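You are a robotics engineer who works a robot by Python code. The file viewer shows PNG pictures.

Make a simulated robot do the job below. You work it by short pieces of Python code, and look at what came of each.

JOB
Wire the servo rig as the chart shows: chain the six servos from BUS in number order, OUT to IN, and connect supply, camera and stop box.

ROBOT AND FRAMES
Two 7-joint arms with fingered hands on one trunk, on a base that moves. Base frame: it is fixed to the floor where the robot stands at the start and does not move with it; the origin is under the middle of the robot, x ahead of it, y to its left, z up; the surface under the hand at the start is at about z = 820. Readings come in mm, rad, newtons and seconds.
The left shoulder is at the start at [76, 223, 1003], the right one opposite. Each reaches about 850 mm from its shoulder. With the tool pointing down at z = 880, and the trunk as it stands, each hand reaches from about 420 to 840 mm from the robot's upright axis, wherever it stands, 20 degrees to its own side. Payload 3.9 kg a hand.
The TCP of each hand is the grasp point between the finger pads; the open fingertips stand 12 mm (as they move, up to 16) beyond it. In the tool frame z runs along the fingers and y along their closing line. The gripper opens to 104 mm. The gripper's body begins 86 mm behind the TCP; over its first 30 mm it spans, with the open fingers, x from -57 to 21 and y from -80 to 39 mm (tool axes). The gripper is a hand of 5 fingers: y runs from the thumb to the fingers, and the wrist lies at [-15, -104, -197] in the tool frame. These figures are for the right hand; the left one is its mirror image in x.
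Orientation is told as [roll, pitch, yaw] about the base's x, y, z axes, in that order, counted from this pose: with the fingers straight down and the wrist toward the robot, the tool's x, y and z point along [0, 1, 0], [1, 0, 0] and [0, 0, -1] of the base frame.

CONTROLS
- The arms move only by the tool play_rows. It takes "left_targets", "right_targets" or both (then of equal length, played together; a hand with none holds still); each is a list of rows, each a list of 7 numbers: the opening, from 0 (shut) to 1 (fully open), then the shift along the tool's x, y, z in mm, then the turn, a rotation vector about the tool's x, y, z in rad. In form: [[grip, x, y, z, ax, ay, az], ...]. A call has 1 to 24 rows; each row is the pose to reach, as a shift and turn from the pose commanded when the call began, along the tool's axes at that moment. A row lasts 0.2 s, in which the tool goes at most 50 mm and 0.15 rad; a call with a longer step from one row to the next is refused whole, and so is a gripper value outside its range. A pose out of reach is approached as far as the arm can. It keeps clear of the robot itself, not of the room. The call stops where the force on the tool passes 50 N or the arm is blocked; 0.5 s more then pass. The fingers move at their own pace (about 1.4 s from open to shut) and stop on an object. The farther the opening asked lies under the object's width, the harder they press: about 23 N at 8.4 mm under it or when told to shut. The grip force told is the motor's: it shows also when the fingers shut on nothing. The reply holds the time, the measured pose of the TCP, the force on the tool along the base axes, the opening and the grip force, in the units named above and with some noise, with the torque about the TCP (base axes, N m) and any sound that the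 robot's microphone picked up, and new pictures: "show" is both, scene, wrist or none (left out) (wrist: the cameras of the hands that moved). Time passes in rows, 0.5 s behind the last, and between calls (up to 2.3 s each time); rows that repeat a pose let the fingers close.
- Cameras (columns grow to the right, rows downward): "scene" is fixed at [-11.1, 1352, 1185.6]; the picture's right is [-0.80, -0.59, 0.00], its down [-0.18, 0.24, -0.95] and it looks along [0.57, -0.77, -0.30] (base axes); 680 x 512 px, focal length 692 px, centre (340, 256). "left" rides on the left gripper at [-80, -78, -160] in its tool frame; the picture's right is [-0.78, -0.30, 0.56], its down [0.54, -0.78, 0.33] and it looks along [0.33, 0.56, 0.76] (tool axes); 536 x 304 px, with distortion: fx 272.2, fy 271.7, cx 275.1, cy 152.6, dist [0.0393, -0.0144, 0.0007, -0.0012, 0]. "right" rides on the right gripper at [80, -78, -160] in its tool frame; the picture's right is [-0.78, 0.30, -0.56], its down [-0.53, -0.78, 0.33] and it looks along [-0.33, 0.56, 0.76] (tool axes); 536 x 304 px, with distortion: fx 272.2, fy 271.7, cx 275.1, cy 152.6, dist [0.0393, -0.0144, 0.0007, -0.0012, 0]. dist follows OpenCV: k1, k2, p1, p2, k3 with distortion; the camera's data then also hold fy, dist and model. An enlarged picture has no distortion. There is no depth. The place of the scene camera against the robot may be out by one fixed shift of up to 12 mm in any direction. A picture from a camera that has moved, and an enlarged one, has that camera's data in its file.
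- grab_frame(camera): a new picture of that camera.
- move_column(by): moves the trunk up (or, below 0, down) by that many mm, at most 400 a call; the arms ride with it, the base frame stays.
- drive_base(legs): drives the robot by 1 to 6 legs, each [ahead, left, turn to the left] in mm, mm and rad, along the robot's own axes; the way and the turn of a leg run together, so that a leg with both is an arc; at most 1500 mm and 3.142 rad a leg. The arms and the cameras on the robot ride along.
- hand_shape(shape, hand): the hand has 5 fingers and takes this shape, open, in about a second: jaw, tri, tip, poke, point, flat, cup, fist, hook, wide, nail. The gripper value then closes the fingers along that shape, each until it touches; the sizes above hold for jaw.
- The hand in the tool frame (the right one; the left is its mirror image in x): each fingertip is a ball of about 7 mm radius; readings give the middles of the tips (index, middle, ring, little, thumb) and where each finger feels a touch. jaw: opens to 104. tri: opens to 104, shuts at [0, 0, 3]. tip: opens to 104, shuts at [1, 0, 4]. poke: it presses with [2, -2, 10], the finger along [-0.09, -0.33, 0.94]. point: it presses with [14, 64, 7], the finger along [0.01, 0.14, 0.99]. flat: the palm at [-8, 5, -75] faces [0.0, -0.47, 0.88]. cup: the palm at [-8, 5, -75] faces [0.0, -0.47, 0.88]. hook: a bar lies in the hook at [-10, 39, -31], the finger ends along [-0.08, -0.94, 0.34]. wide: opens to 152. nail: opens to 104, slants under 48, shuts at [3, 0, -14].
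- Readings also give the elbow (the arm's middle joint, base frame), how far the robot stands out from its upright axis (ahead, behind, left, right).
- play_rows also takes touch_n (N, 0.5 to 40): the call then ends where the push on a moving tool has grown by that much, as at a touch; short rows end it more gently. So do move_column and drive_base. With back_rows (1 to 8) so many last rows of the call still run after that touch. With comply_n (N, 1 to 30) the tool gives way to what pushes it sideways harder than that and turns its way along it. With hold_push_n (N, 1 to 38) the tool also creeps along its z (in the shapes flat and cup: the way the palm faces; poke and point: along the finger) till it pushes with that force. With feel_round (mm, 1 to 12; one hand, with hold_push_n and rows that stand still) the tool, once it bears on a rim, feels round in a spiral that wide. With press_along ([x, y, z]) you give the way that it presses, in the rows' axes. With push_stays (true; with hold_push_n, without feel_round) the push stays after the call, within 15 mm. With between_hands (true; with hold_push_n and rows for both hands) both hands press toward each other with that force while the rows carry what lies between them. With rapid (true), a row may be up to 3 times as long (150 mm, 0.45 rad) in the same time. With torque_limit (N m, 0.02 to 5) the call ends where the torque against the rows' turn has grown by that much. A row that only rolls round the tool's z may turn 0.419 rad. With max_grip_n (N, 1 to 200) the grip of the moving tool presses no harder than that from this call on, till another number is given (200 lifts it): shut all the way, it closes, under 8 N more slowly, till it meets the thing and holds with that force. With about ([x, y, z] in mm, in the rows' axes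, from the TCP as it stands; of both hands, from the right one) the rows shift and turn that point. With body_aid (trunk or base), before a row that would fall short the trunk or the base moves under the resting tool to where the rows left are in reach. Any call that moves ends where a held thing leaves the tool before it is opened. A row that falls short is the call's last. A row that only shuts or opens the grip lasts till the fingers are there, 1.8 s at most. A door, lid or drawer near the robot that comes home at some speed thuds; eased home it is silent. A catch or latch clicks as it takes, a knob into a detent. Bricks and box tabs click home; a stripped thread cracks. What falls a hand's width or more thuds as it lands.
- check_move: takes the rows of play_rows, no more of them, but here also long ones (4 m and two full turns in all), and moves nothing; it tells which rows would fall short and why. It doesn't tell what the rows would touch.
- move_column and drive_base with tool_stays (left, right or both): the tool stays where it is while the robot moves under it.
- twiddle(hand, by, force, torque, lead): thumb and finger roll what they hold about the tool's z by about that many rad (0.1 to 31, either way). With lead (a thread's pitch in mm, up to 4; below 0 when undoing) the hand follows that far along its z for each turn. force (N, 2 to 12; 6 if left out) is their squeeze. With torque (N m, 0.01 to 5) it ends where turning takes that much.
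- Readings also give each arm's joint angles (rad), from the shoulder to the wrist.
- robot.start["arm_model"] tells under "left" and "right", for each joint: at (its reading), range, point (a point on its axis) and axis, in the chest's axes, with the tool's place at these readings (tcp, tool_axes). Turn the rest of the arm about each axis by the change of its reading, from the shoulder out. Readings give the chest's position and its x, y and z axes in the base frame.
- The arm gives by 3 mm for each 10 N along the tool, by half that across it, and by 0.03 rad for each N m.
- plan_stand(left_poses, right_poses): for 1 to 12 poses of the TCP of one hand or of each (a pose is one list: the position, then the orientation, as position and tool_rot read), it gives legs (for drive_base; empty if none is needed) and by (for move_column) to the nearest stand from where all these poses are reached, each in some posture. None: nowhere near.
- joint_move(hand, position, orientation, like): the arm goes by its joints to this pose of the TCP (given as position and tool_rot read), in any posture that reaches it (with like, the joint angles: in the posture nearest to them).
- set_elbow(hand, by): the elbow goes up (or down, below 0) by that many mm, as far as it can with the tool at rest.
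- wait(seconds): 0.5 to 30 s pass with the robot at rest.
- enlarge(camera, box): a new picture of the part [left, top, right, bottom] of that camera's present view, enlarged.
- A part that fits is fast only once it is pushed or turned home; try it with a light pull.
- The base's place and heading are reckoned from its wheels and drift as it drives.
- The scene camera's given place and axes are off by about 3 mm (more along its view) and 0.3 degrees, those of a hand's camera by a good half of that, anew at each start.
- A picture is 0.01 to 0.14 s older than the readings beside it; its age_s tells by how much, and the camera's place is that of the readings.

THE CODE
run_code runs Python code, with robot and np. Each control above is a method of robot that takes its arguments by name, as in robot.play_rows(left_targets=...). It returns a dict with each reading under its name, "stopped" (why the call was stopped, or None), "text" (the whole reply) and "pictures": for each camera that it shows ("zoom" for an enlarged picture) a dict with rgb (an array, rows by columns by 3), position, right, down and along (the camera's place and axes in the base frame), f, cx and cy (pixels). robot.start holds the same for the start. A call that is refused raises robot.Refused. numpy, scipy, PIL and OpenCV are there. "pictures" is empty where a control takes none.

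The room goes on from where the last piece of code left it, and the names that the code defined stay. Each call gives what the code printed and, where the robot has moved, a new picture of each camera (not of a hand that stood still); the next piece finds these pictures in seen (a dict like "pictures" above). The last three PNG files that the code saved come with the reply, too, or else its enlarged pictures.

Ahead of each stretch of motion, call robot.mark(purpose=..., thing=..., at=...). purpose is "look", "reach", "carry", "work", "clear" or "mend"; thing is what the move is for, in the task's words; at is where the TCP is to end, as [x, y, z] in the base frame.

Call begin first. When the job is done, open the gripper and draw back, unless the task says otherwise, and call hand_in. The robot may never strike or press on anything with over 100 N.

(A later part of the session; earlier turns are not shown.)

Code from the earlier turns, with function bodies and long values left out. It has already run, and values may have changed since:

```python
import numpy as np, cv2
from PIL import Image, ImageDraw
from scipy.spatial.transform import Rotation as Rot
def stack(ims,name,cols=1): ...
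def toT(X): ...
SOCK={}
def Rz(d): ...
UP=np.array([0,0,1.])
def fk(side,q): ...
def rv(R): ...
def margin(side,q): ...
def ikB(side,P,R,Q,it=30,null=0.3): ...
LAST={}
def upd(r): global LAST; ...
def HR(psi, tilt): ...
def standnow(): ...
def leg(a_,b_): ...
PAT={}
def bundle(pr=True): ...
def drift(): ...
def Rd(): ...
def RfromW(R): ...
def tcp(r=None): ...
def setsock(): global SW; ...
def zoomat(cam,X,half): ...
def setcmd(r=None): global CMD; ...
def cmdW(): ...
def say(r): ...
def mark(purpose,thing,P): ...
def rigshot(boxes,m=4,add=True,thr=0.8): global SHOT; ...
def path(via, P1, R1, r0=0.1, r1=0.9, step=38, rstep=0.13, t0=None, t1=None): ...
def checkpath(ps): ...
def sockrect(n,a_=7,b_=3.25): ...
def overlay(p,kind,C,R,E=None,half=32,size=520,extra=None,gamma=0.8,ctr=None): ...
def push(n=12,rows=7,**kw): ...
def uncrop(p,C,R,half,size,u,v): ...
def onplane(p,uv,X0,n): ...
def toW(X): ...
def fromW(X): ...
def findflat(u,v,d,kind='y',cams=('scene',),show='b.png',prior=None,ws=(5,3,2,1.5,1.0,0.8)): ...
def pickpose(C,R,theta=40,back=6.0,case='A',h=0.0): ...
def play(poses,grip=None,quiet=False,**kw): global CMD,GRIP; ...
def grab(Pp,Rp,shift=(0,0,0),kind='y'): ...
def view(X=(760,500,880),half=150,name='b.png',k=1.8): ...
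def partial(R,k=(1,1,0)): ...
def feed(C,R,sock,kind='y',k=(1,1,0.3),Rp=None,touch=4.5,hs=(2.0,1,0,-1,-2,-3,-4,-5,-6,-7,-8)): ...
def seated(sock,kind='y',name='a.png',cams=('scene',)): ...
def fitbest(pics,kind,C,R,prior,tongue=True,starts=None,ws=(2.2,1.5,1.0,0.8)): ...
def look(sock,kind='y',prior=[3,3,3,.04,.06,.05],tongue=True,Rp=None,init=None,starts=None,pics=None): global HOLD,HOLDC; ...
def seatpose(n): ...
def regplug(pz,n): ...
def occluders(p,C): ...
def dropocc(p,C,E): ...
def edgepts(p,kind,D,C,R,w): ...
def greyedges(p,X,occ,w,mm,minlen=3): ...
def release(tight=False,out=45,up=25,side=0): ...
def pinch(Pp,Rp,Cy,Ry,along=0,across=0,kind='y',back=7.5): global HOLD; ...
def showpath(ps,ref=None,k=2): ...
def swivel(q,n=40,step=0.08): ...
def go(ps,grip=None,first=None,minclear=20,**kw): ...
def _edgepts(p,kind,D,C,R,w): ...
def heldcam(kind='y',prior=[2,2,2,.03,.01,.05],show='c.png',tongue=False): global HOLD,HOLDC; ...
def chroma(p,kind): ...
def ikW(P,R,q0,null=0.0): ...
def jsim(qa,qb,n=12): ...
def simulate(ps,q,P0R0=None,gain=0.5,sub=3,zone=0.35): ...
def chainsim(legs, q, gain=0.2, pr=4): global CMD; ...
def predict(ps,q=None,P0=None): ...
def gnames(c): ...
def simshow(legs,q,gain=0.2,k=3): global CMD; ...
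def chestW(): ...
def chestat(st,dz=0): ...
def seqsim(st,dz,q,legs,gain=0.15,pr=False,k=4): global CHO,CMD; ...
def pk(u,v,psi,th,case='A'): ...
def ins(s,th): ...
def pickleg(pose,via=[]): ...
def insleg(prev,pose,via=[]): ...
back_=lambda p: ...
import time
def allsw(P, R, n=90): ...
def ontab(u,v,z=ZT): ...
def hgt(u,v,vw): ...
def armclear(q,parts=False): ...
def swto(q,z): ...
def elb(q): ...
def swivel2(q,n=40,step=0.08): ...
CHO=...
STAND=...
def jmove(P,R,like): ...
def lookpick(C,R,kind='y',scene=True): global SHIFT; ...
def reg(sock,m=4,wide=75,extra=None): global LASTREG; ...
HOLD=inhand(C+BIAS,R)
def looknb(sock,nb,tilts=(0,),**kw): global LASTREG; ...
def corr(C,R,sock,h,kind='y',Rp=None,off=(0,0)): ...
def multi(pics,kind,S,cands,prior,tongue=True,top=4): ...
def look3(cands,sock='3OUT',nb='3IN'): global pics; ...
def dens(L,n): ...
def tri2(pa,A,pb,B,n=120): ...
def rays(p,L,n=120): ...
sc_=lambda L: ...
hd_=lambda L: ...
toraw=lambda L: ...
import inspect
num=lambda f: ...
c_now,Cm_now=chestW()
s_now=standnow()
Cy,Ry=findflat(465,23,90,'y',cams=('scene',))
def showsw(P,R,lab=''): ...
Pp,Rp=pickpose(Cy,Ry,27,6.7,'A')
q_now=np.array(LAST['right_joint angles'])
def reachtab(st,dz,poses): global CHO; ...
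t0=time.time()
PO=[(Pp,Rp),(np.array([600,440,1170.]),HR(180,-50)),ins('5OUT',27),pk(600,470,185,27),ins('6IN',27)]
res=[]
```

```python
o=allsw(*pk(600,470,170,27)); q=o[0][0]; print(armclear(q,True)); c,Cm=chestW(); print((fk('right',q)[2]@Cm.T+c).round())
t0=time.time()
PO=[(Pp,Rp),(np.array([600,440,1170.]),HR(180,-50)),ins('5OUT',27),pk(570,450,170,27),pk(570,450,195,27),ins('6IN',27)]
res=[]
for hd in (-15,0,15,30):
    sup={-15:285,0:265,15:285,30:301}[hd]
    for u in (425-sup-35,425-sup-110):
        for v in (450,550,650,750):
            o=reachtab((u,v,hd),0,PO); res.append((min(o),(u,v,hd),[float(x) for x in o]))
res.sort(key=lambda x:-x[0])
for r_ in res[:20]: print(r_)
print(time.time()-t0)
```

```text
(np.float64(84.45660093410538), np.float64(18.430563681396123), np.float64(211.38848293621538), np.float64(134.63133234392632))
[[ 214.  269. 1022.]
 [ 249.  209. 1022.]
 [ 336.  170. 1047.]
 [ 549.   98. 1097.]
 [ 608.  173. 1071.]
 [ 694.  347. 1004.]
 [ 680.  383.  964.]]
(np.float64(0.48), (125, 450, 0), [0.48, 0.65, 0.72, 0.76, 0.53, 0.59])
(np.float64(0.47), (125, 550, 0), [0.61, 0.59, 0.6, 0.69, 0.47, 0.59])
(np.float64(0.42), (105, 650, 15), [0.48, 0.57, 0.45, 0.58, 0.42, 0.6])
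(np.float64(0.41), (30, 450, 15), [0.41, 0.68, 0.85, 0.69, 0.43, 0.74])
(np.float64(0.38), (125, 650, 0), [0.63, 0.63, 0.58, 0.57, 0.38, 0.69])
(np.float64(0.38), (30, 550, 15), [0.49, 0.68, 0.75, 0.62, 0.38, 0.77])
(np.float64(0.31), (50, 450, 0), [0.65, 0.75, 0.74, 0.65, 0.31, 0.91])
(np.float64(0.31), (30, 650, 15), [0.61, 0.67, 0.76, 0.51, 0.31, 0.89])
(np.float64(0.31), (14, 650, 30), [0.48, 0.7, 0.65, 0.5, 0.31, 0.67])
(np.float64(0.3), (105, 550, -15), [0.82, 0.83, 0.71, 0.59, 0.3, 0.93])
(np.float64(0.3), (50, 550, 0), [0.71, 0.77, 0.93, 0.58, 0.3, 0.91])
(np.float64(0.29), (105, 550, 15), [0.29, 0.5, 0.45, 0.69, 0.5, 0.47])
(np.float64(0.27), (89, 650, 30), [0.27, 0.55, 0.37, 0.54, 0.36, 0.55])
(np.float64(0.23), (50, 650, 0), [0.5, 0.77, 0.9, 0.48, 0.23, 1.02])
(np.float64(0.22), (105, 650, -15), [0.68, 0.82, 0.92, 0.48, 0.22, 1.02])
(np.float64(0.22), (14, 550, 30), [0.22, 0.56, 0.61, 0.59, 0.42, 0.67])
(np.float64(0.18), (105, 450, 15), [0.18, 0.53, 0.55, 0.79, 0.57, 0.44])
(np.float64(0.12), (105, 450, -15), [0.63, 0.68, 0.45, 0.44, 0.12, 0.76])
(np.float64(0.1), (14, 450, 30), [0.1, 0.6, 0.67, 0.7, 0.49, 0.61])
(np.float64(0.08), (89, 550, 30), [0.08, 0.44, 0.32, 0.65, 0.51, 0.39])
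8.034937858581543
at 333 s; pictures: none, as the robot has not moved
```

```python
def relpose(P,R,sa,sb):
    # pose riding with the base from stand sa to stand sb
    Rr_=Rz(sb[2]-sa[2]); return np.array([sb[0],sb[1],0])+Rr_@(np.array(P,float)-[sa[0],sa[1],0]),Rr_@R
def driveclear(q,sa,sb,dz=0,n=8):
    global CHO
    out=[]
    try:
        for t in np.linspace(0,1,n):
            st=np.array(sa)*(1-t)+np.array(sb)*t; CHO=chestat(st,dz); c,Cm=CHO; out.append((round(armclear(q)),(Cm@fk('right',q)[0]+c).round()))
    finally: CHO=None
    return out
Phov=Pp+[25,45,130]
for st in [(120,470,0),(120,520,0),(110,540,6),(100,600,12),(60,500,8)]:
    Po,Ro=relpose(Phov,Rp,st,s_now)
    o1=seqsim(s_now,0,q_now,[([(650,470,985)],Po,Ro,dict(r0=0.3,r1=1,t0=0.05,t1=0.7))])
    q1=o1[-1][3]; dc=driveclear(q1,s_now,st)
    p2=pk(570,450,175,27); i5=ins('5OUT',27); i6=ins('6IN',27)
    LG=[([],Pp,Rp,dict(r0=0,r1=0.5)),
        ([Pp+[5,25,90],(520,250,1100)],np.array([590,440,1170.]),HR(180,-45),dict(r0=0.3,r1=1,t0=0.1,t1=0.8)),
        ([(660,480,1030),(715,505,935)],*i5,dict(r0=0,r1=0.7)),
        ([(680,500,940),(600,460,930)],*p2,dict(r0=0.2,r1=0.9)),
        ([(590,440,900),(700,390,935)],*i6,dict(r0=0.1,r1=0.8))]
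    o2=seqsim(st,0,q1,LG)
    print(st,'old-stand hover',Po.round(),'drive clear',min(d_[0] for d_ in dc))
    for x in o1+o2: print('    ',x[:3],x[3].round(2),x[4])
```

```text
(120, 470, 0) old-stand hover [611. 200. 965.] drive clear 117
     (72, np.float64(0.35), 0) [ 1.76  1.87 -1.19  1.99  2.05 -1.19  0.27] [ 343. -106. 1031.]
     (73, np.float64(0.52), 0) [ 1.73  2.   -1.6   1.95  2.11 -0.9  -0.14] [  62.  -57. 1027.]
     (80, np.float64(0.08), 0) [ 2.07  0.48 -0.87  1.83  1.5  -1.5  -0.42] [ 462.  108. 1120.]
     (52, np.float64(0.47), 0) [ 1.45  0.45 -1.26  1.8   0.55 -0.81 -0.46] [471. 121. 932.]
     (32, np.float64(0.47), 0) [ 1.42  0.43 -1.07  1.44  1.89 -1.5  -0.38] [471. 125. 925.]
     (42, np.float64(0.45), 0) [ 1.32  0.76 -1.08  1.91  0.82 -0.71 -0.76] [410.  35. 921.]
(120, 520, 0) old-stand hover [637. 157. 965.] drive clear 108
     (71, np.float64(0.33), 0) [ 1.76  1.87 -1.2   1.82  2.09 -1.26  0.11] [ 344. -105. 1030.]
     (73, np.float64(0.59), 0) [ 1.74  1.97 -1.61  1.76  2.2  -0.99 -0.29] [  71.  -11. 1025.]
     (80, np.float64(0.13), 0) [ 2.02  0.6  -0.8   1.86  1.56 -1.53 -0.5 ] [ 448.  124. 1104.]
     (36, np.float64(0.41), 0) [ 1.37  0.57 -1.15  1.87  0.65 -0.8  -0.61] [447. 135. 916.]
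     (32, np.float64(0.41), 0) [ 1.39  0.54 -1.02  1.48  1.92 -1.56 -0.43] [454. 143. 924.]
     (44, np.float64(0.42), 0) [ 1.23  0.86 -0.96  1.92  0.99 -0.68 -0.96] [381.  60. 914.]
(110, 540, 6) old-stand hover [629.  86. 965.] drive clear 112
     (73, np.float64(0.32), 0) [ 1.8   1.99 -1.23  1.75  2.11 -1.32  0.03] [ 304. -115. 1026.]
     (73, np.float64(0.48), 0) [ 1.86  2.09 -1.66  1.67  2.18 -1.1  -0.35] [  81.   19. 1008.]
     (80, np.float64(0.06), 0) [ 1.96  0.72 -0.68  1.9   1.57 -1.63 -0.51] [ 462.  145. 1084.]
     (20, np.float64(0.35), 0) [ 1.23  0.73 -0.97  1.94  0.69 -0.83 -0.69] [440. 145. 900.]
     (26, np.float64(0.36), 0) [ 1.29  0.7  -0.88  1.55  1.91 -1.61 -0.43] [451. 152. 912.]
     (41, np.float64(0.36), 0) [ 1.06  1.01 -0.75  1.96  1.07 -0.68 -1.04] [370.  72. 911.]
(100, 600, 12) old-stand hover [625. -23. 965.] drive clear 109
     (76, np.float64(0.29), 0) [ 1.84  2.05 -1.23  1.48  2.11 -1.47 -0.16] [ 284. -117. 1020.]
     (73, np.float64(0.44), 0) [ 1.97  2.13 -1.66  1.36  2.17 -1.3  -0.5 ] [116.  82. 990.]
     (80, np.float64(0.17), 0) [ 1.86  0.93 -0.48  1.91  1.64 -1.75 -0.62] [ 456.  185. 1057.]
     (13, np.float64(0.29), 0) [ 0.97  0.96 -0.64  2.02  0.87 -0.79 -0.89] [405. 171. 890.]
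     (19, np.float64(0.26), 0) [ 1.14  0.93 -0.68  1.58  1.96 -1.69 -0.51] [430. 182. 912.]
     (40, np.float64(0.28), 0) [ 0.72  1.29 -0.45  1.94  1.4  -0.54 -1.3 ] [334. 103. 946.]
(60, 500, 8) old-stand hover [650. 124. 965.] drive clear 109
     (72, np.float64(0.32), 0) [ 1.78  1.92 -1.22  1.79  2.04 -1.24  0.16] [ 329. -110. 1029.]
     (73, np.float64(0.53), 0) [ 1.8   2.03 -1.64  1.74  2.15 -0.98 -0.22] [  67.  -28. 1018.]
     (80, np.float64(0.09), 0) [ 1.99  0.66 -0.8   1.77  1.48 -1.55 -0.57] [ 434.  137. 1093.]
     (38, np.float64(0.5), 0) [ 1.35  0.63 -1.08  1.73  0.7  -0.75 -0.69] [428. 145. 918.]
     (32, np.float64(0.37), 0) [ 1.39  0.58 -0.95  1.31  1.89 -1.6  -0.5 ] [439. 160. 927.]
     (47, np.float64(0.38), 0) [ 1.21  0.91 -0.9   1.79  1.03 -0.66 -1.02] [371.  67. 919.]
at 333 s; pictures: none, as the robot has not moved
```

```python
for st,dz in [((120,480,0),0),((120,480,0),90),((125,500,0),150)]:
    Po,Ro=relpose(Phov,Rp,st,s_now)
    o1=seqsim(s_now,0,q_now,[([(650,470,985)],Po,Ro,dict(r0=0.3,r1=1,t0=0.05,t1=0.7))])
    q1=o1[-1][3]
    for nm,Ph,Rh,kw in [('a',np.array([590,440,1170.]),HR(180,-45),dict(r0=0.3,r1=1,t0=0.1,t1=0.8)),('b',np.array([590,440,1170.]),HR(150,-55),dict(r0=0.4,r1=1,t0=0.05,t1=0.6)),('c',np.array([590,440,1170.]),HR(120,-60),dict(r0=0.4,r1=1,t0=0.05,t1=0.6))]:
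        LG=[([],Pp,Rp,dict(r0=0,r1=0.5)),
            ([Pp+[5,25,90],(520,250,1100)],Ph,Rh,kw),
            ([(660,480,1030),(715,505,935)],*i5,dict(r0=0,r1=0.7)),
            ([(680,500,940),(600,460,930)],*p2,dict(r0=0.2,r1=0.9)),
            ([(590,440,900),(700,390,935)],*i6,dict(r0=0.1,r1=0.8))]
        o2=seqsim(st,dz,q1,LG)
        print(st,dz,nm)
        for x in o2: print('    ',x[:3],x[3].round(2),x[4])
```

```text
(120, 480, 0) 0 a
     (73, np.float64(0.55), 0) [ 1.73  2.   -1.6   1.91  2.13 -0.91 -0.17] [  63.  -48. 1027.]
     (80, np.float64(0.09), 0) [ 2.06  0.51 -0.86  1.84  1.51 -1.5  -0.43] [ 460.  111. 1117.]
     (48, np.float64(0.46), 0) [ 1.43  0.48 -1.24  1.82  0.57 -0.81 -0.49] [466. 124. 928.]
     (32, np.float64(0.46), 0) [ 1.41  0.46 -1.06  1.45  1.9  -1.51 -0.39] [467. 128. 925.]
     (41, np.float64(0.45), 0) [ 1.3   0.78 -1.06  1.92  0.85 -0.7  -0.8 ] [404.  40. 919.]
(120, 480, 0) 0 b
     (73, np.float64(0.55), 0) [ 1.73  2.   -1.6   1.91  2.13 -0.91 -0.17] [  63.  -48. 1027.]
     (80, np.float64(0.0), 0) [ 2.52  0.46 -1.41  1.94  1.32 -1.49  0.16] [ 402.  130. 1230.]
     (68, np.float64(0.42), 0) [ 1.8   0.51 -1.7   1.82  0.47 -0.63 -0.03] [ 477.  114. 1027.]
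     (32, np.float64(0.52), 0) [ 1.76  0.53 -1.6   1.45  2.29 -1.22 -0.56] [ 474.  108. 1016.]
     (47, np.float64(0.45), 0) [ 1.77  0.85 -1.66  1.92  0.68 -0.45 -0.34] [ 413.   24. 1019.]
(120, 480, 0) 0 c
     (73, np.float64(0.55), 0) [ 1.73  2.   -1.6   1.91  2.13 -0.91 -0.17] [  63.  -48. 1027.]
     (80, np.float64(0.0), 0) [ 2.71  0.15 -1.68  1.72  1.35 -1.77  0.49] [ 379.  229. 1284.]
     (68, np.float64(0.29), 0) [ 1.95  0.48 -1.88  1.82  0.38 -0.57  0.2 ] [ 477.  122. 1068.]
     (32, np.float64(0.37), 0) [ 1.9   0.51 -1.83  1.45  2.48 -1.13 -0.67] [ 475.  113. 1055.]
     (47, np.float64(0.37), 0) [ 1.94  0.83 -1.88  1.92  0.53 -0.38 -0.08] [ 415.   29. 1055.]
(120, 480, 0) 90 a
     (73, np.float64(0.53), 0) [ 1.73  1.94 -1.89  1.86  2.2  -0.68 -0.39] [  81.  -54. 1110.]
     (80, np.float64(0.08), 0) [ 1.89  0.61 -0.94  2.07  1.39 -1.37 -0.35] [ 455.   81. 1156.]
     (68, np.float64(0.36), 0) [ 1.28  0.47 -1.31  1.75  0.35 -0.67 -0.41] [448. 125. 974.]
     (32, np.float64(0.52), 0) [ 1.31  0.46 -1.17  1.39  1.86 -1.38 -0.54] [455. 127. 985.]
     (47, np.float64(0.45), 0) [ 1.19  0.78 -1.19  1.85  0.64 -0.5  -0.7 ] [390.  39. 983.]
(120, 480, 0) 90 b
     (73, np.float64(0.53), 0) [ 1.73  1.94 -1.89  1.86  2.2  -0.68 -0.39] [  81.  -54. 1110.]
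     (80, np.float64(0.0), 0) [ 2.37  0.48 -1.47  2.16  1.12 -1.5   0.35] [ 430.  124. 1281.]
     (68, np.float64(0.3), 0) [ 1.65  0.48 -1.79  1.75  0.14 -0.58  0.18] [ 478.  122. 1070.]
     (32, np.float64(0.51), 0) [ 1.69  0.49 -1.78  1.39  2.35 -1.07 -0.74] [ 478.  119. 1083.]
     (47, np.float64(0.45), 0) [ 1.6   0.82 -1.72  1.85  0.23 -0.37 -0.03] [ 416.   32. 1067.]
(120, 480, 0) 90 c
     (73, np.float64(0.53), 0) [ 1.73  1.94 -1.89  1.86  2.2  -0.68 -0.39] [  81.  -54. 1110.]
     (80, np.float64(0.0), 0) [ 2.6   0.13 -1.76  1.91  1.28 -1.76  0.73] [ 407.  234. 1350.]
     (68, np.float64(0.3), 0) [ 1.86  0.41 -2.06  1.75 -0.03 -0.57  0.58] [ 489.  142. 1127.]
     (32, np.float64(0.0), 0) [ 2.11  0.22 -2.56  1.39  0.13  0.9   1.82] [ 492.  195. 1201.]
     (47, np.float64(0.0), 0) [ 2.13  0.57 -2.48  1.85 -0.62 -0.49  1.27] [ 452.   91. 1196.]
(125, 500, 0) 150 a
     (73, np.float64(0.41), 0) [ 1.83  1.87 -2.15  1.71  2.39 -0.61 -0.66] [ 106.  -39. 1157.]
     (80, np.float64(0.0), 0) [ 1.8   0.76 -1.02  2.22  1.33 -1.24 -0.33] [ 436.   64. 1187.]
     (68, np.float64(0.27), 0) [ 1.17  0.51 -1.34  1.7   0.21 -0.55 -0.35] [ 431.  133. 1008.]
     (32, np.float64(0.5), 0) [ 1.27  0.51 -1.29  1.34  1.91 -1.28 -0.68] [ 449.  135. 1035.]
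     (47, np.float64(0.48), 0) [ 1.11  0.82 -1.26  1.78  0.49 -0.34 -0.62] [ 378.   52. 1030.]
(125, 500, 0) 150 b
     (73, np.float64(0.41), 0) [ 1.83  1.87 -2.15  1.71  2.39 -0.61 -0.66] [ 106.  -39. 1157.]
     (80, np.float64(0.0), 0) [ 2.19  0.54 -1.47  2.32  0.95 -1.56  0.41] [ 453.  127. 1292.]
     (68, np.float64(0.19), 0) [ 1.5   0.52 -1.78  1.7  -0.07 -0.52  0.26] [ 469.  132. 1088.]
     (32, np.float64(0.44), 0) [ 1.64  0.5  -1.9   1.34  2.41 -1.   -0.89] [ 480.  137. 1125.]
     (47, np.float64(0.37), 0) [ 1.41  0.84 -1.66  1.78 -0.01 -0.29  0.08] [ 404.   47. 1087.]
(125, 500, 0) 150 c
     (73, np.float64(0.41), 0) [ 1.83  1.87 -2.15  1.71  2.39 -0.61 -0.66] [ 106.  -39. 1157.]
     (80, np.float64(0.0), 0) [ 2.5   0.16 -1.81  2.07  1.18 -1.79  0.88] [ 436.  245. 1384.]
     (68, np.float64(0.27), 0) [ 1.79  0.41 -2.18  1.7  -0.32 -0.58  0.83] [ 494.  162. 1164.]
     (32, np.float64(0.0), 0) [ 1.97  0.26 -2.56  1.34  0.08  0.86  1.75] [ 504.  204. 1217.]
     (47, np.float64(0.0), 0) [ 1.93  0.64 -2.41  1.78 -0.77 -0.5   1.26] [ 457.   93. 1200.]
at 333 s; pictures: none, as the robot has not moved
```

```python
st=(120,480,0)
Po,Ro=relpose(Phov,Rp,st,s_now)
o1=seqsim(s_now,0,q_now,[([(650,470,985)],Po,Ro,dict(r0=0.3,r1=1,t0=0.05,t1=0.7))],pr=True); q1=o1[-1][3]
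for Ph,Rh,kw in [(np.array([590,440,1170.]),HR(180,-45),dict(r0=0.3,r1=1,t0=0.1,t1=0.8)),(np.array([590,440,1170.]),HR(150,-10),dict(r0=0.3,r1=1,t0=0.3,t1=1))]:
    LG=[([],Pp,Rp,dict(r0=0,r1=0.5)),([Pp+[5,25,90],(540,250,1080)],Ph,Rh,kw),([(660,480,1030),(715,505,935)],*i5,dict(r0=0.1,r1=0.8,t0=0,t1=0.6))]
    o2=seqsim(st,0,q1,LG,pr=True,k=2)
```

```text
leg 19
   [656. 488. 980.] [180. -48.] [ 1.85  0.94 -1.3   2.14  0.97 -1.24 -0.08] [ 557.   95. 1044.] 143 0.37
   [641. 434. 985.] [177. -20.] [ 1.89  1.05 -1.2   1.94  1.56 -1.32 -0.18] [ 542.   62. 1050.] 123 0.58
   [631. 381. 984.] [165.   7.] [ 1.85  1.17 -1.16  1.79  1.88 -1.4  -0.04] [ 523.   28. 1041.] 95 0.61
   [622. 308. 980.] [144.  27.] [ 1.77  1.47 -1.15  1.83  2.09 -1.3   0.16] [ 458.  -44. 1030.] 72 0.69
   [616. 191. 965.] [122.  27.] [ 1.76  1.87 -1.19  1.96  2.06 -1.2   0.24] [ 343. -106. 1031.] 115 0.56
leg 5
   [485.  50. 946.] [91. 27.] [ 1.75  1.9  -1.25  1.96  2.07 -1.16  0.18] [  92.  -57. 1031.] 133 0.55
   [473.  28. 882.] [91. 27.] [ 1.73  1.98 -1.45  1.95  2.1  -1.01 -0.01] [  70.  -50. 1030.] 90 0.56
   [464.  11. 835.] [91. 27.] [ 1.73  2.   -1.6   1.91  2.13 -0.91 -0.17] [  63.  -48. 1027.] 73 0.57
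leg 21
   [464.  14. 856.] [91. 27.] [ 1.73  2.   -1.53  1.93  2.13 -0.97 -0.12] [  62.  -47. 1028.] 81 0.56
   [469.  36. 925.] [91. 23.] [ 1.73  1.97 -1.28  2.    2.04 -1.12  0.11] [  71.  -50. 1033.] 129 0.51
   [483.  82. 980.] [91. 10.] [ 1.7   1.79 -0.96  2.15  1.78 -1.36  0.45] [ 126.  -65. 1038.] 206 0.36
   [ 499.  128. 1012.] [100.  -2.] [ 1.76  1.5  -0.81  2.19  1.65 -1.63  0.51] [ 219.  -68. 1035.] 239 0.32
   [ 514.  172. 1037.] [110. -13.] [ 1.86  1.25 -0.8   2.2   1.57 -1.8   0.47] [ 297.  -48. 1045.] 196 0.2
   [ 528.  213. 1059.] [121. -22.] [ 1.94  1.07 -0.84  2.2   1.51 -1.86  0.37] [ 347.  -22. 1064.] 174 0.15
   [ 540.  251. 1080.] [133. -31.] [ 2.01  0.95 -0.87  2.2   1.47 -1.83  0.23] [ 376.    0. 1081.] 173 0.18
   [ 551.  289. 1102.] [145. -39.] [ 2.04  0.86 -0.88  2.19  1.44 -1.75  0.07] [ 395.   18. 1093.] 178 0.25
   [ 563.  333. 1124.] [158. -45.] [ 2.04  0.78 -0.87  2.14  1.43 -1.64 -0.11] [ 413.   37. 1099.] 182 0.36
   [ 579.  393. 1151.] [172. -45.] [ 2.04  0.64 -0.85  1.98  1.49 -1.55 -0.32] [ 440.   74. 1107.] 196 0.46
   [ 590.  440. 1170.] [180. -45.] [ 2.06  0.51 -0.86  1.84  1.51 -1.5  -0.43] [ 459.  110. 1118.] 210 0.51
leg 10
   [ 613.  454. 1121.] [180. -49.] [ 1.95  0.53 -0.92  1.95  1.35 -1.39 -0.42] [ 466.  105. 1084.] 189 0.56
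   [ 645.  472. 1058.] [180. -57.] [ 1.78  0.55 -1.03  2.06  1.05 -1.23 -0.41] [ 470.  101. 1035.] 153 0.45
   [679. 491. 995.] [180. -63.] [ 1.63  0.53 -1.14  2.06  0.76 -1.08 -0.41] [472. 108. 987.] 107 0.46
   [716. 505. 933.] [180. -63.] [ 1.51  0.49 -1.21  1.93  0.62 -0.94 -0.44] [471. 120. 950.] 70 0.58
   [746. 503. 890.] [180. -63.] [ 1.44  0.48 -1.25  1.82  0.57 -0.81 -0.49] [467. 123. 929.] 49 0.7
leg 5
   [485.  50. 946.] [91. 27.] [ 1.75  1.9  -1.25  1.96  2.07 -1.16  0.18] [  92.  -57. 1031.] 133 0.55
   [473.  28. 882.] [91. 27.] [ 1.73  1.98 -1.45  1.95  2.1  -1.01 -0.01] [  70.  -50. 1030.] 90 0.56
   [464.  11. 835.] [91. 27.] [ 1.73  2.   -1.6   1.91  2.13 -0.91 -0.17] [  63.  -48. 1027.] 73 0.57
leg 17
   [464.  14. 856.] [91. 27.] [ 1.73  2.   -1.53  1.93  2.13 -0.97 -0.12] [  62.  -47. 1028.] 81 0.56
   [469.  36. 925.] [91. 27.] [ 1.74  1.97 -1.31  1.97  2.1  -1.12  0.08] [  71.  -50. 1031.] 123 0.54
   [483.  83. 980.] [91. 27.] [ 1.75  1.86 -1.11  2.03  2.05 -1.22  0.35] [ 104.  -60. 1033.] 173 0.48
   [ 504.  142. 1021.] [99. 22.] [ 1.78  1.61 -0.95  2.04  1.96 -1.39  0.5 ] [ 184.  -70. 1034.] 225 0.47
   [ 526.  206. 1056.] [110.  15.] [ 1.88  1.29 -0.89  1.99  1.87 -1.57  0.56] [ 284.  -53. 1045.] 206 0.44
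   [ 544.  265. 1089.] [122.   8.] [ 1.99  1.01 -0.91  1.89  1.82 -1.67  0.49] [ 362.  -12. 1074.] 173 0.33
   [ 561.  326. 1121.] [134.  -0.] [ 2.08  0.77 -0.95  1.76  1.78 -1.71  0.36] [ 413.   41. 1108.] 191 0.29
   [ 579.  393. 1151.] [145.  -7.] [ 2.16  0.54 -0.99  1.61  1.73 -1.71  0.2 ] [ 445.  101. 1142.] 225 0.3
   [ 590.  440. 1170.] [150. -10.] [ 2.21  0.4  -1.01  1.48  1.7  -1.68  0.12] [ 457.  145. 1163.] 231 0.32
leg 13
   [ 598.  445. 1152.] [150. -14.] [ 2.19  0.4  -1.04  1.54  1.64 -1.65  0.12] [ 460.  144. 1156.] 228 0.36
   [ 619.  458. 1109.] [153. -27.] [ 2.14  0.42 -1.13  1.72  1.44 -1.54  0.07] [ 466.  140. 1138.] 219 0.47
   [ 637.  468. 1074.] [159. -40.] [ 2.08  0.44 -1.21  1.88  1.23 -1.43  0.02] [ 470.  133. 1119.] 209 0.58
   [ 655.  477. 1040.] [165. -53.] [ 1.99  0.48 -1.3   2.01  0.97 -1.29 -0.03] [ 473.  122. 1092.] 193 0.5
   [681. 492. 993.] [174. -63.] [ 1.85  0.53 -1.4   2.06  0.68 -1.07 -0.11] [ 473.  109. 1047.] 162 0.45
   [717. 505. 932.] [180. -63.] [ 1.72  0.53 -1.47  1.93  0.61 -0.81 -0.22] [ 474.  108. 1009.] 117 0.58
   [746. 503. 890.] [180. -63.] [ 1.64  0.51 -1.5   1.82  0.53 -0.71 -0.24] [474. 113. 984.] 68 0.7
at 333 s; pictures: none, as the robot has not moved
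```

```python
st=(120,480,0)
Po,Ro=relpose(Phov,Rp,st,s_now)
ps=path([(650,470,985)],Po,Ro,r0=0.3,r1=1,t0=0.05,t1=0.7)
mark('reach','yellow cable 5 OUT to 6 IN',Pp)
r=go(ps,grip=0.23)
if r and not r['stopped']:
    q1=np.array(LAST['right_joint angles']); c_now,Cm_now=chestW(); s_now=standnow()
    print(driveclear(q1,s_now,st)); print(leg(s_now,st)); print(LAST['stands out'])
```

```text
rows 19 arm clearance 71 joint margin 0.35 lowest elbow 1015 end q [ 1.77  1.87 -1.19  1.95  2.06 -1.21  0.23] [ 342. -106. 1030.]
t 338.1 stop: None | W [616.   192.62 964.5 ] err [-0.22  1.25 -0.12] [-0.02  0.33 -0.04] F [ 0.08 -0.35  0.2 ] w 24.4 g 0.1 q [1.74, 1.871, -1.169, 1.944, 2.07, -1.206, 0.229] elb [ 345. -105. 1030.]
    right joints allow a turn about the tool's z of : [1.222, -1.92]
    stops so far : 2
[(116, array([618., 190., 966.])), (127, array([608., 165., 966.])), (137, array([595., 142., 966.])), (133, array([579., 121., 966.])), (129, array([561., 101., 966.])), (131, array([539.,  83., 966.])), (137, array([515.,  67., 966.])), (148, array([489.,  54., 966.]))]
[66.66134360373492, 99.74698045359031, -0.5359341496011342]
[421.0, 433.0, 612.0, 602.0]
at 338 s; pictures: scene, right
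```

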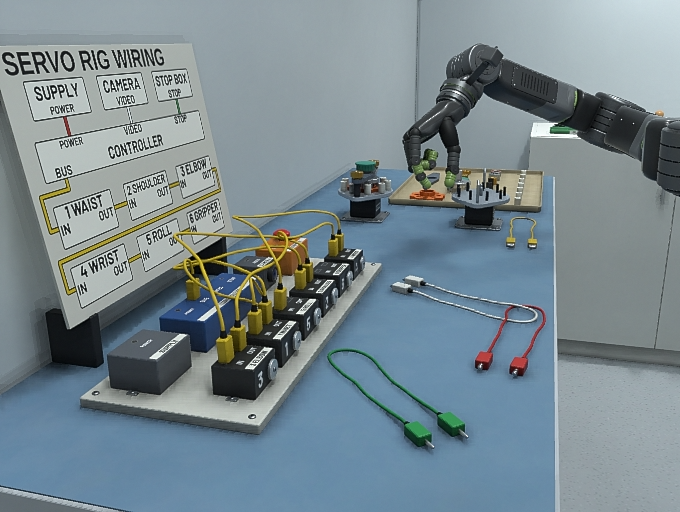

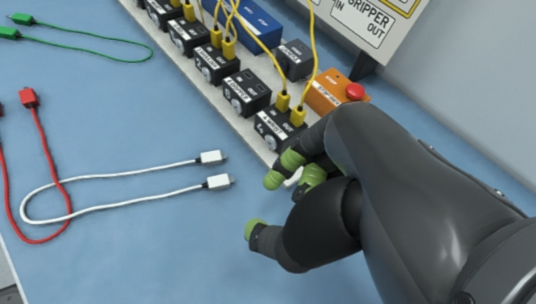

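```python
WZ1=zoomat('right',np.array([634,300,828.]),45); WZ2=zoomat('right',np.array([480,370,825.]),70)
stack([Image.fromarray(WZ1['rgb']),Image.fromarray(WZ2['rgb'])],'a.png',cols=2)
print(toT(LAST['left_position']))
r=robot.drive_base(legs=[leg(s_now,st)]); upd(r)
DGUESS=drift().copy(); STAND+=1; setcmd(); say(r); print(standnow(), DGUESS)
```

```text
[ 119.2   939.17 1076.2 ]
t 340.2 stop: None | W [487.36  52.67 963.3 ] err [0. 0. 0.] [0. 0. 0.] F [ 0.16 -1.02 -0.8 ] w 24.4 g 0.0 q [1.74, 1.871, -1.169, 1.946, 2.07, -1.204, 0.23] elb [ 102.  -56. 1031.]
    stops so far : 2
(np.float64(119.7094206927796), np.float64(481.8139003779354), np.float64(0.11081860909189345)) [-5.9  -5.07 -0.  ]
at 340 s; pictures: scene, right, left, a.png
```

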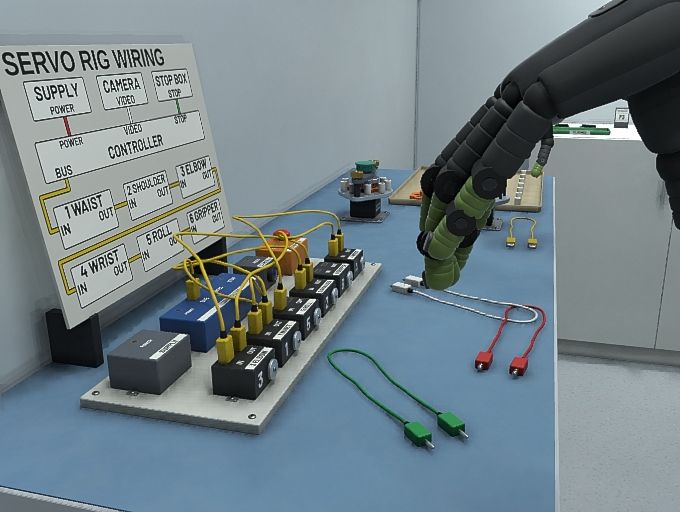

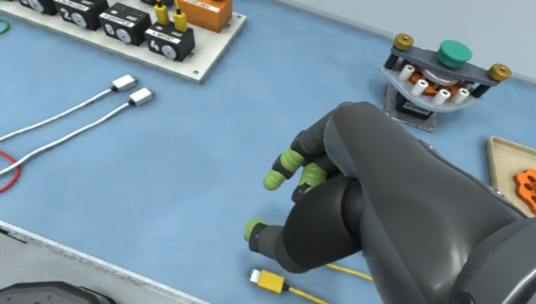

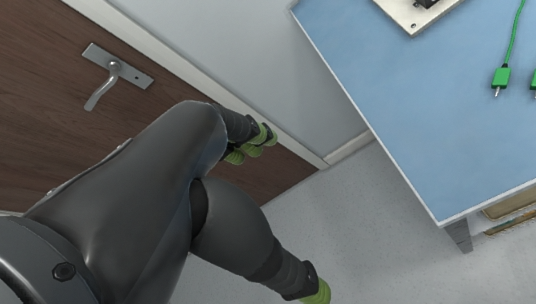

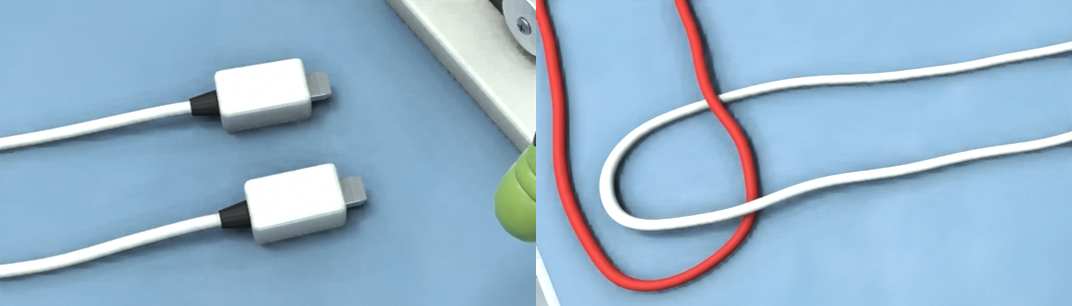

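```python
print(list(PAT))
M=rigshot([[0,0,130,74],[110,0,240,74]],m=14)
for m_ in M: print(m_[0] if isinstance(m_[0],str) else m_[1], m_[3:] )
Cy2,Ry2=findflat(464,20,91.4,'y',cams=('right',))
```

```text
['s3IN', 't3IN', 's3OUT', 't3OUT', 's1IN', 't1IN', 's1OUT', 't1OUT', 's5IN', 't5IN', 's5OUT', 't5OUT', 's2IN', 't2IN', 's2OUT', 't2OUT', 's6IN', 't6IN', 's6OUT', 't6OUT', 's4IN', 't4IN', 's4OUT', 't4OUT', 'sSUP', 'tSUP', 'sPWR', 'tPWR', 'sBUS', 'tBUS', 'sVID', 'tVID', 'sSTP', 'tSTP', 'sCAM', 'tCAM', 'sSBX', 'tSBX', 'l3', 'l1', 'l5', 'l2', 'l6', 'l4']
9 matches; mean offset [-1.52 -0.44  0.  ]
s6IN (array([485.41,  30.18]), array([-1.49, -0.2 ,  0.  ]), np.float32(0.94002825))
t6IN (array([461.23,  49.43]), array([-1.51, -0.46,  0.  ]), np.float32(0.98663867))
l6 (array([474.5 ,  79.84]), array([-1.58, -0.49,  0.  ]), np.float32(0.94000125))
s6IN (array([44.71, 34.69]), array([-1.43, -0.16,  0.  ]), np.float32(0.9477384))
s6OUT (array([114.68,  58.6 ]), array([-1.46, -0.22,  0.  ]), np.float32(0.91352355))
t6OUT (array([91.75, 78.35]), array([-1.52, -0.47,  0.  ]), np.float32(0.9754998))
t4IN (array([201.4 , 116.15]), array([-1.56, -0.58,  0.  ]), np.float32(0.9679901))
t4OUT (array([274.32, 141.18]), array([-1.58, -0.66,  0.  ]), np.float32(0.95660216))
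l4 (array([218.77, 148.03]), array([-1.56, -0.71,  0.  ]), np.float32(0.93916976))
plug [461.82  22.46 827.76] 91.7 [96, 39] (0.12, 0.87)
at 340 s; pictures: b.png
```

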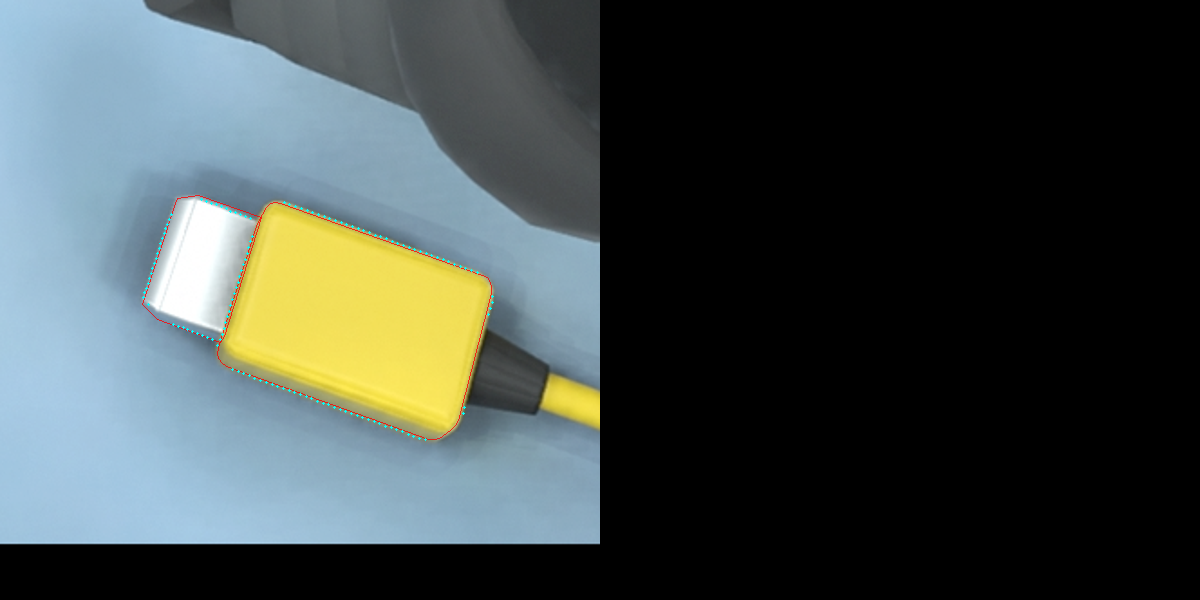

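```python
BO=bundle(pr=False); setsock(); setcmd(); print(drift(),standnow(),SOCK['5OUT'],SOCK['6IN'])
Cy,Ry=findflat(462,22,91.7,'y',cams=('right',),show=None)
Pp,Rp=pickpose(Cy,Ry,27,6.7,'A')
ps=path([Pp+[4,6,55]],Pp+UP*16,Rp,r0=0,r1=0.6); n=len(ps)
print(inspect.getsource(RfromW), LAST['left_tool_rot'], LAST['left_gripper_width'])
def toolR(rot):
    return Rot.from_euler('xyz',rot).as_matrix()@np.array([[0,1,0],[1,0,0],[0,0,-1.]]).T
Rl=toolR(LAST['left_tool_rot']); print(np.abs(toolR(LAST['right_tool_rot'])-RfromW(tcp()[1])).max())
dl=Rl.T@(fromW(np.array([300.,950,1076]))-fromW(np.array([420.,950,1076])))
lrows=[[1.0,*(dl*(0.5-0.5*np.cos(np.pi*(i+1)/n))),0,0,0] for i in range(n)]
print(n,robot.check_move(left_targets=lrows)['text'].split('\n')[0])
```

```text
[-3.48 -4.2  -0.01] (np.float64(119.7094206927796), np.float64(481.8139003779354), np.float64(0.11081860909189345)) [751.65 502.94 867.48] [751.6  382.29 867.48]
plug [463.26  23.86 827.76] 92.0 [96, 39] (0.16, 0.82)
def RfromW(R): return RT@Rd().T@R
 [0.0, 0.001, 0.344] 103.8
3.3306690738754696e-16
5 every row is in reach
at 340 s; pictures: scene, 1079_zoom.png
```

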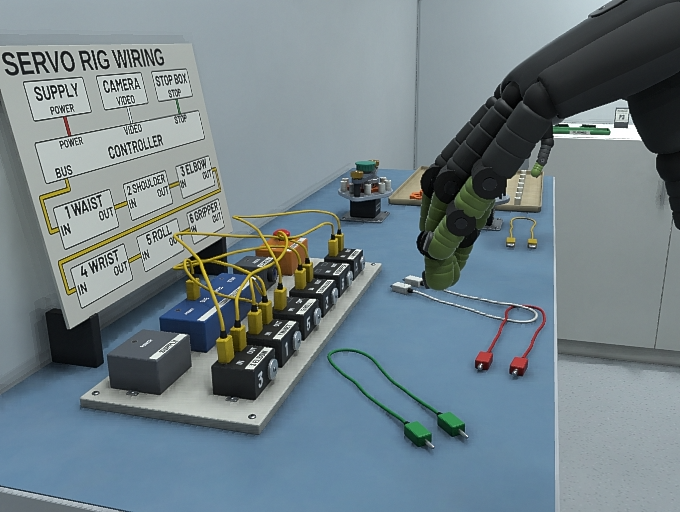

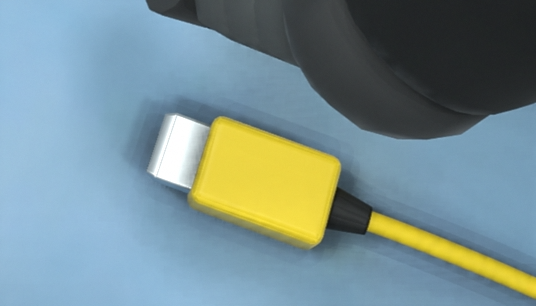

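```python
mark('reach','yellow cable 5 OUT to 6 IN',Pp)
r=go(ps,grip=0.23,left_targets=lrows)
Cy,Ry=lookpick(Cy,Ry,scene=False)
```

```text
rows 5 arm clearance 78 joint margin 0.57 lowest elbow 1027 end q [ 1.72  2.   -1.53  1.92  2.14 -0.97 -0.15] [  63.  -47. 1027.]
t 342.8 stop: None | W [464.11  16.04 852.7 ] err [1.03 1.65 2.08] [-0.07 -0.17 -0.25] F [ 0.69 -0.15 -0.5 ] w 24.4 g 0.0 q [1.74, 1.997, -1.559, 1.922, 2.124, -0.96, -0.136] elb [  63.  -44. 1025.]
    left joints allow a turn about the tool's z of : [0.698, -0.175]
    right joints allow a turn about the tool's z of : [1.92, -2.094]
    stops so far : 2
hand camera sees plug at [462.2   25.16 827.76] 90.4 [79, 0] (0.05, 0.96)
pinch point in plug axes by hand camera [-8.74  0.68 21.86] heading error 1.3
at 343 s; pictures: scene, right, left, a.png
```

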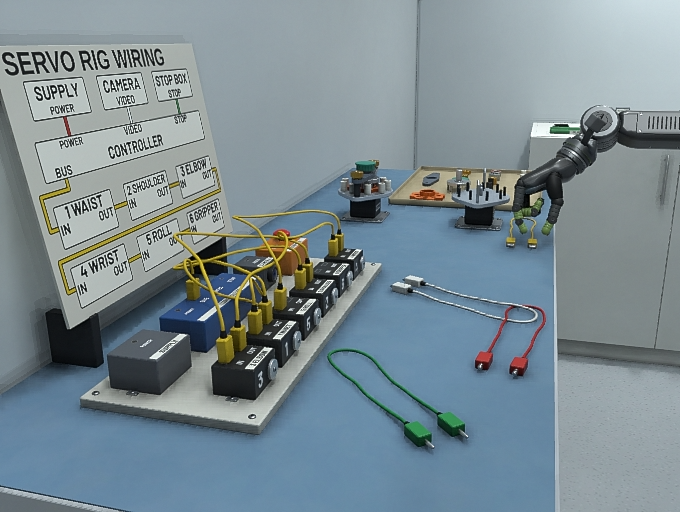

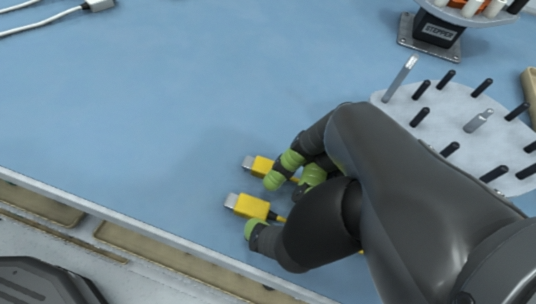

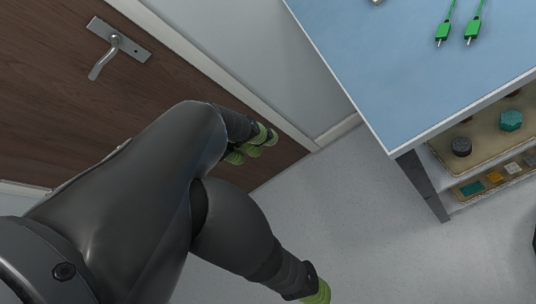

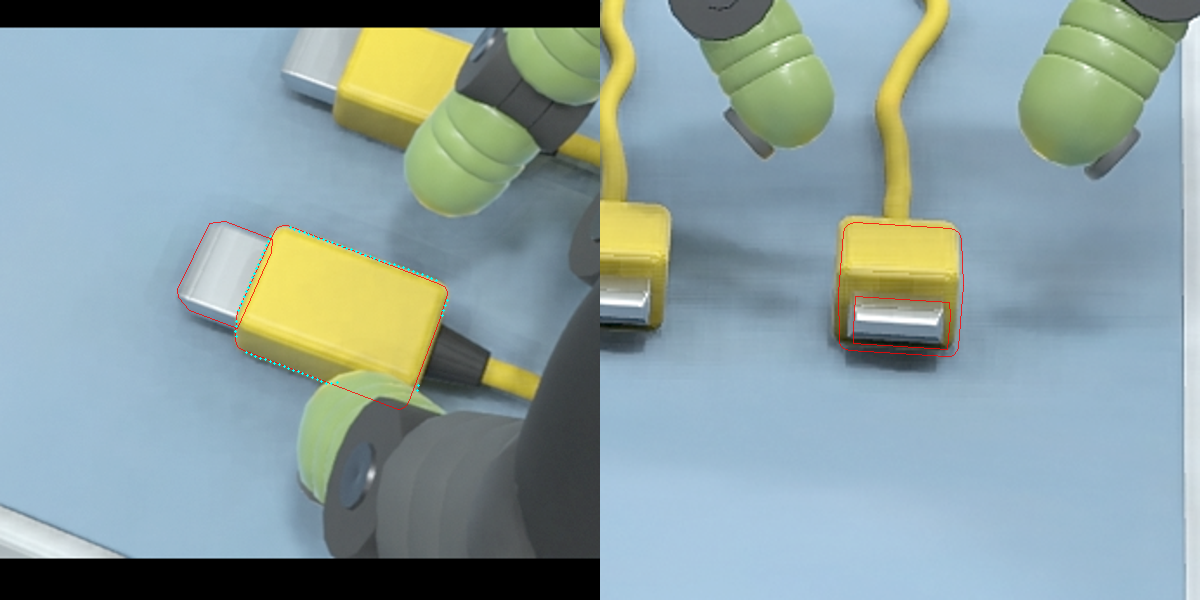

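```python
o=pinch(Pp,Rp,Cy,Ry,along=1.9,across=-2.7,kind='y',back=6.8)
print(HOLD[0], np.degrees(rv(HOLD[1]@ (Rp.T@Ry).T)))
```

```text
t 345.5 stop: stopped in row 11 (right hand): the force on the tool changed by as much as was asked; the commanded pose now lies on the row's line, as far along as the tool got | W [466.65  17.12 833.2 ] err [-0.15 -0.83  2.58] [-0.13 -0.06  0.26] F [-1.04  0.07  1.  ] w 24.5 g 0.1 q [1.73, 1.981, -1.613, 1.92, 2.129, -0.906, -0.175] elb [  67.  -46. 1026.]
    right_touch : [None, None, None, None, [-6.2, -20.7, 10.8]]
    right joints allow a turn about the tool's z of : [2.094, -2.793]
    stops so far : 2
    stopped in row 11 (right hand) : the force on the tool changed by as much as was asked; the commanded pose now lies on the row's line, as far along as the tool got
touch height error -1.4
t 347.0 stop: None | W [466.49  17.29 833.  ] err [-0.15  0.16 -0.2 ] [ 0.   -0.06 -0.17] F [-0.05 -0.41 -0.4 ] w 12.6 g 10.7 q [1.73, 1.983, -1.614, 1.92, 2.129, -0.904, -0.175] elb [  67.  -46. 1026.]
    right_mean force : [-0.08, -0.08, 0.42]
    right_touch : [[1.0, 7.8, 4.5], None, None, None, [0.3, -7.4, 3.1]]
    right joints allow a turn about the tool's z of : [2.094, -2.793]
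    stops so far : 2
[0.5, 12.0, 3.7] [0.1, -14.4, 1.4]
held (hand cam) [ 5.38 -2.95  8.46] [-179.96  -26.97   -1.27] [69, 0] (0.1, 0.88)
[ 5.38 -2.95  8.46] [ 0.82  0.17 -2.61]
at 347 s; pictures: scene, right, c.png
```

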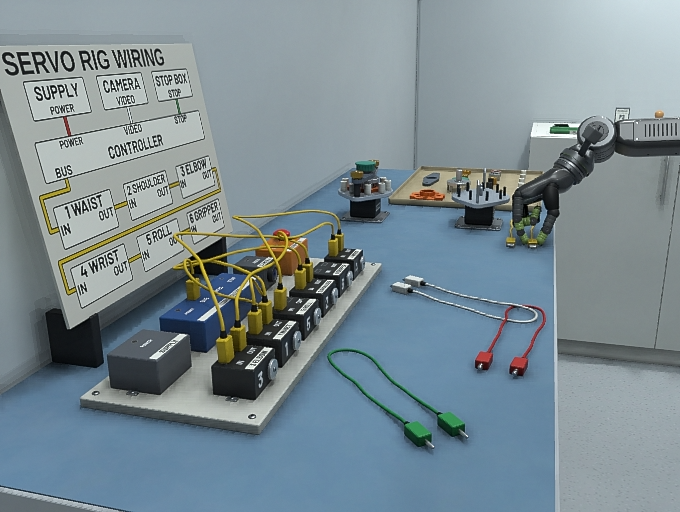

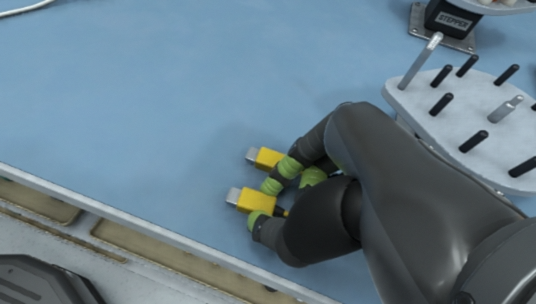

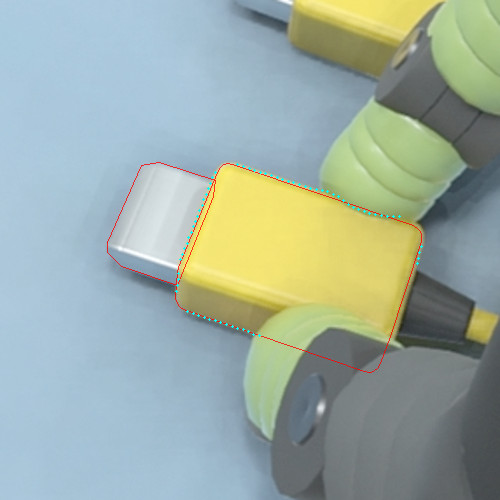

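```python
c_now,Cm_now=chestW(); s_now=standnow(); q1=np.array(LAST['right_joint angles']); Pc,Rc=cmdW()
for Ph,Rh,kw in [(np.array([510,470,1225.]),HR(165,15),dict(r0=0.3,r1=1,t0=0.5,t1=1)),(np.array([510,470,1225.]),HR(180,20),dict(r0=0.2,r1=0.9,t0=0.5,t1=1))]:
    LG=[([Pc+[3,20,70],(490,130,1070),(500,250,1200)],Ph,Rh,kw),([(530,470,1130),(610,480,1040),(715,505,945)],*i5,dict(r0=0.1,r1=0.7,t0=0.1,t1=0.8))]
    o2=seqsim(s_now,0,q1,LG,pr=True,k=2)
```

```text
leg 20
   [468.  31. 885.] [92. 27.] [ 1.74  1.98 -1.45  1.96  2.1  -1.02 -0.02] [  66.  -49. 1029.] 96 0.55
   [475.  59. 952.] [92. 27.] [ 1.75  1.92 -1.23  2.    2.08 -1.17  0.19] [  84.  -55. 1031.] 146 0.51
   [ 483.   93. 1014.] [92. 27.] [ 1.79  1.78 -1.02  2.    2.04 -1.32  0.42] [ 124.  -64. 1032.] 204 0.51
   [ 490.  133. 1075.] [100.  27.] [ 1.86  1.55 -0.88  1.9   2.06 -1.54  0.51] [ 199.  -68. 1038.] 253 0.47
   [ 495.  174. 1134.] [111.  27.] [ 1.98  1.28 -0.81  1.75  2.09 -1.72  0.55] [ 280.  -52. 1059.] 217 0.28
   [ 498.  222. 1186.] [124.  25.] [ 2.12  1.02 -0.82  1.58  2.12 -1.84  0.5 ] [ 346.  -14. 1098.] 198 0.16
   [ 502.  280. 1207.] [138.  22.] [ 2.17  0.82 -0.84  1.48  2.15 -1.86  0.4 ] [ 390.   28. 1125.] 208 0.15
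   [ 505.  349. 1218.] [151.  19.] [ 2.2   0.61 -0.87  1.39  2.17 -1.84  0.28] [ 425.   80. 1149.] 233 0.16
   [ 508.  421. 1224.] [161.  16.] [ 2.23  0.41 -0.9   1.29  2.16 -1.81  0.18] [ 448.  138. 1169.] 236 0.2
   [ 510.  470. 1225.] [165.  15.] [ 2.25  0.29 -0.93  1.21  2.14 -1.77  0.13] [ 457.  177. 1181.] 238 0.23
leg 16
   [ 517.  470. 1171.] [165.  14.] [ 2.14  0.36 -0.96  1.4   2.1  -1.68  0.13] [ 467.  155. 1146.] 224 0.33
   [ 537.  470. 1116.] [169.  -0.] [ 2.07  0.42 -1.    1.61  1.93 -1.58  0.01] [ 469.  137. 1123.] 212 0.43
   [ 566.  474. 1081.] [172. -14.] [ 2.02  0.45 -1.04  1.74  1.74 -1.48 -0.11] [ 470.  128. 1107.] 204 0.52
   [ 600.  478. 1050.] [175. -28.] [ 1.96  0.49 -1.1   1.86  1.52 -1.36 -0.22] [ 470.  118. 1087.] 191 0.65
   [ 632.  485. 1020.] [178. -42.] [ 1.87  0.52 -1.17  1.97  1.26 -1.21 -0.29] [ 470.  108. 1060.] 173 0.54
   [673. 497. 987.] [180. -56.] [ 1.75  0.53 -1.26  2.01  0.91 -1.03 -0.33] [ 471.  106. 1023.] 143 0.51
   [722. 505. 935.] [180. -63.] [ 1.61  0.51 -1.34  1.9   0.63 -0.86 -0.36] [472. 114. 980.] 100 0.61
   [746. 503. 890.] [180. -63.] [ 1.53  0.49 -1.37  1.81  0.56 -0.75 -0.38] [469. 118. 956.] 68 0.7
leg 20
   [468.  32. 887.] [92. 27.] [ 1.74  1.98 -1.44  1.96  2.1  -1.02 -0.02] [  66.  -49. 1030.] 97 0.55
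   [475.  61. 956.] [92. 27.] [ 1.76  1.91 -1.22  2.    2.07 -1.18  0.21] [  86.  -55. 1031.] 149 0.51
   [ 484.   97. 1021.] [102.  27.] [ 1.81  1.71 -1.04  1.91  2.13 -1.4   0.26] [ 148.  -68. 1032.] 200 0.6
   [ 491.  138. 1081.] [116.  27.] [ 1.9   1.44 -0.93  1.76  2.19 -1.63  0.26] [ 232.  -65. 1042.] 230 0.38
   [ 495.  178. 1139.] [131.  27.] [ 2.02  1.17 -0.89  1.58  2.24 -1.81  0.24] [ 311.  -39. 1069.] 200 0.19
   [ 498.  222. 1186.] [146.  26.] [ 2.12  0.93 -0.9   1.39  2.3  -1.93  0.18] [ 368.    3. 1106.] 196 0.08
   [ 501.  274. 1205.] [160.  24.] [ 2.17  0.73 -0.92  1.28  2.35 -1.97  0.07] [ 408.   48. 1131.] 214 0.03
   [ 505.  344. 1217.] [174.  22.] [ 2.2   0.51 -0.94  1.17  2.38 -1.98 -0.05] [ 441.  109. 1155.] 232 0.03
   [ 508.  418. 1224.] [180.  21.] [ 2.24  0.32 -0.98  1.07  2.36 -1.93 -0.12] [ 457.  167. 1175.] 236 0.08
   [ 510.  470. 1225.] [180.  20.] [ 2.27  0.21 -1.01  1.01  2.34 -1.87 -0.12] [ 460.  202. 1187.] 240 0.14
leg 16
   [ 518.  470. 1169.] [180.  18.] [ 2.16  0.3  -1.04  1.23  2.3  -1.75 -0.13] [ 471.  175. 1151.] 225 0.25
   [ 538.  470. 1115.] [180.   4.] [ 2.09  0.4  -1.07  1.49  2.11 -1.59 -0.22] [ 469.  143. 1128.] 215 0.42
   [ 567.  474. 1080.] [180. -11.] [ 2.05  0.46 -1.1   1.65  1.9  -1.45 -0.3 ] [ 467.  126. 1114.] 208 0.56
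   [ 600.  478. 1050.] [180. -26.] [ 2.    0.51 -1.16  1.81  1.66 -1.29 -0.34] [ 464.  111. 1097.] 198 0.71
   [ 631.  485. 1021.] [180. -40.] [ 1.93  0.55 -1.23  1.94  1.35 -1.14 -0.33] [ 463.  101. 1075.] 184 0.57
   [672. 497. 988.] [180. -55.] [ 1.82  0.55 -1.33  2.    0.94 -0.99 -0.29] [ 468.  102. 1042.] 159 0.51
   [721. 505. 936.] [180. -63.] [ 1.67  0.52 -1.4   1.91  0.63 -0.83 -0.3 ] [472. 111. 997.] 117 0.61
   [746. 503. 890.] [180. -63.] [ 1.58  0.5  -1.43  1.81  0.55 -0.73 -0.32] [471. 115. 970.] 68 0.7
at 347 s; pictures: none, as the robot has not moved
```

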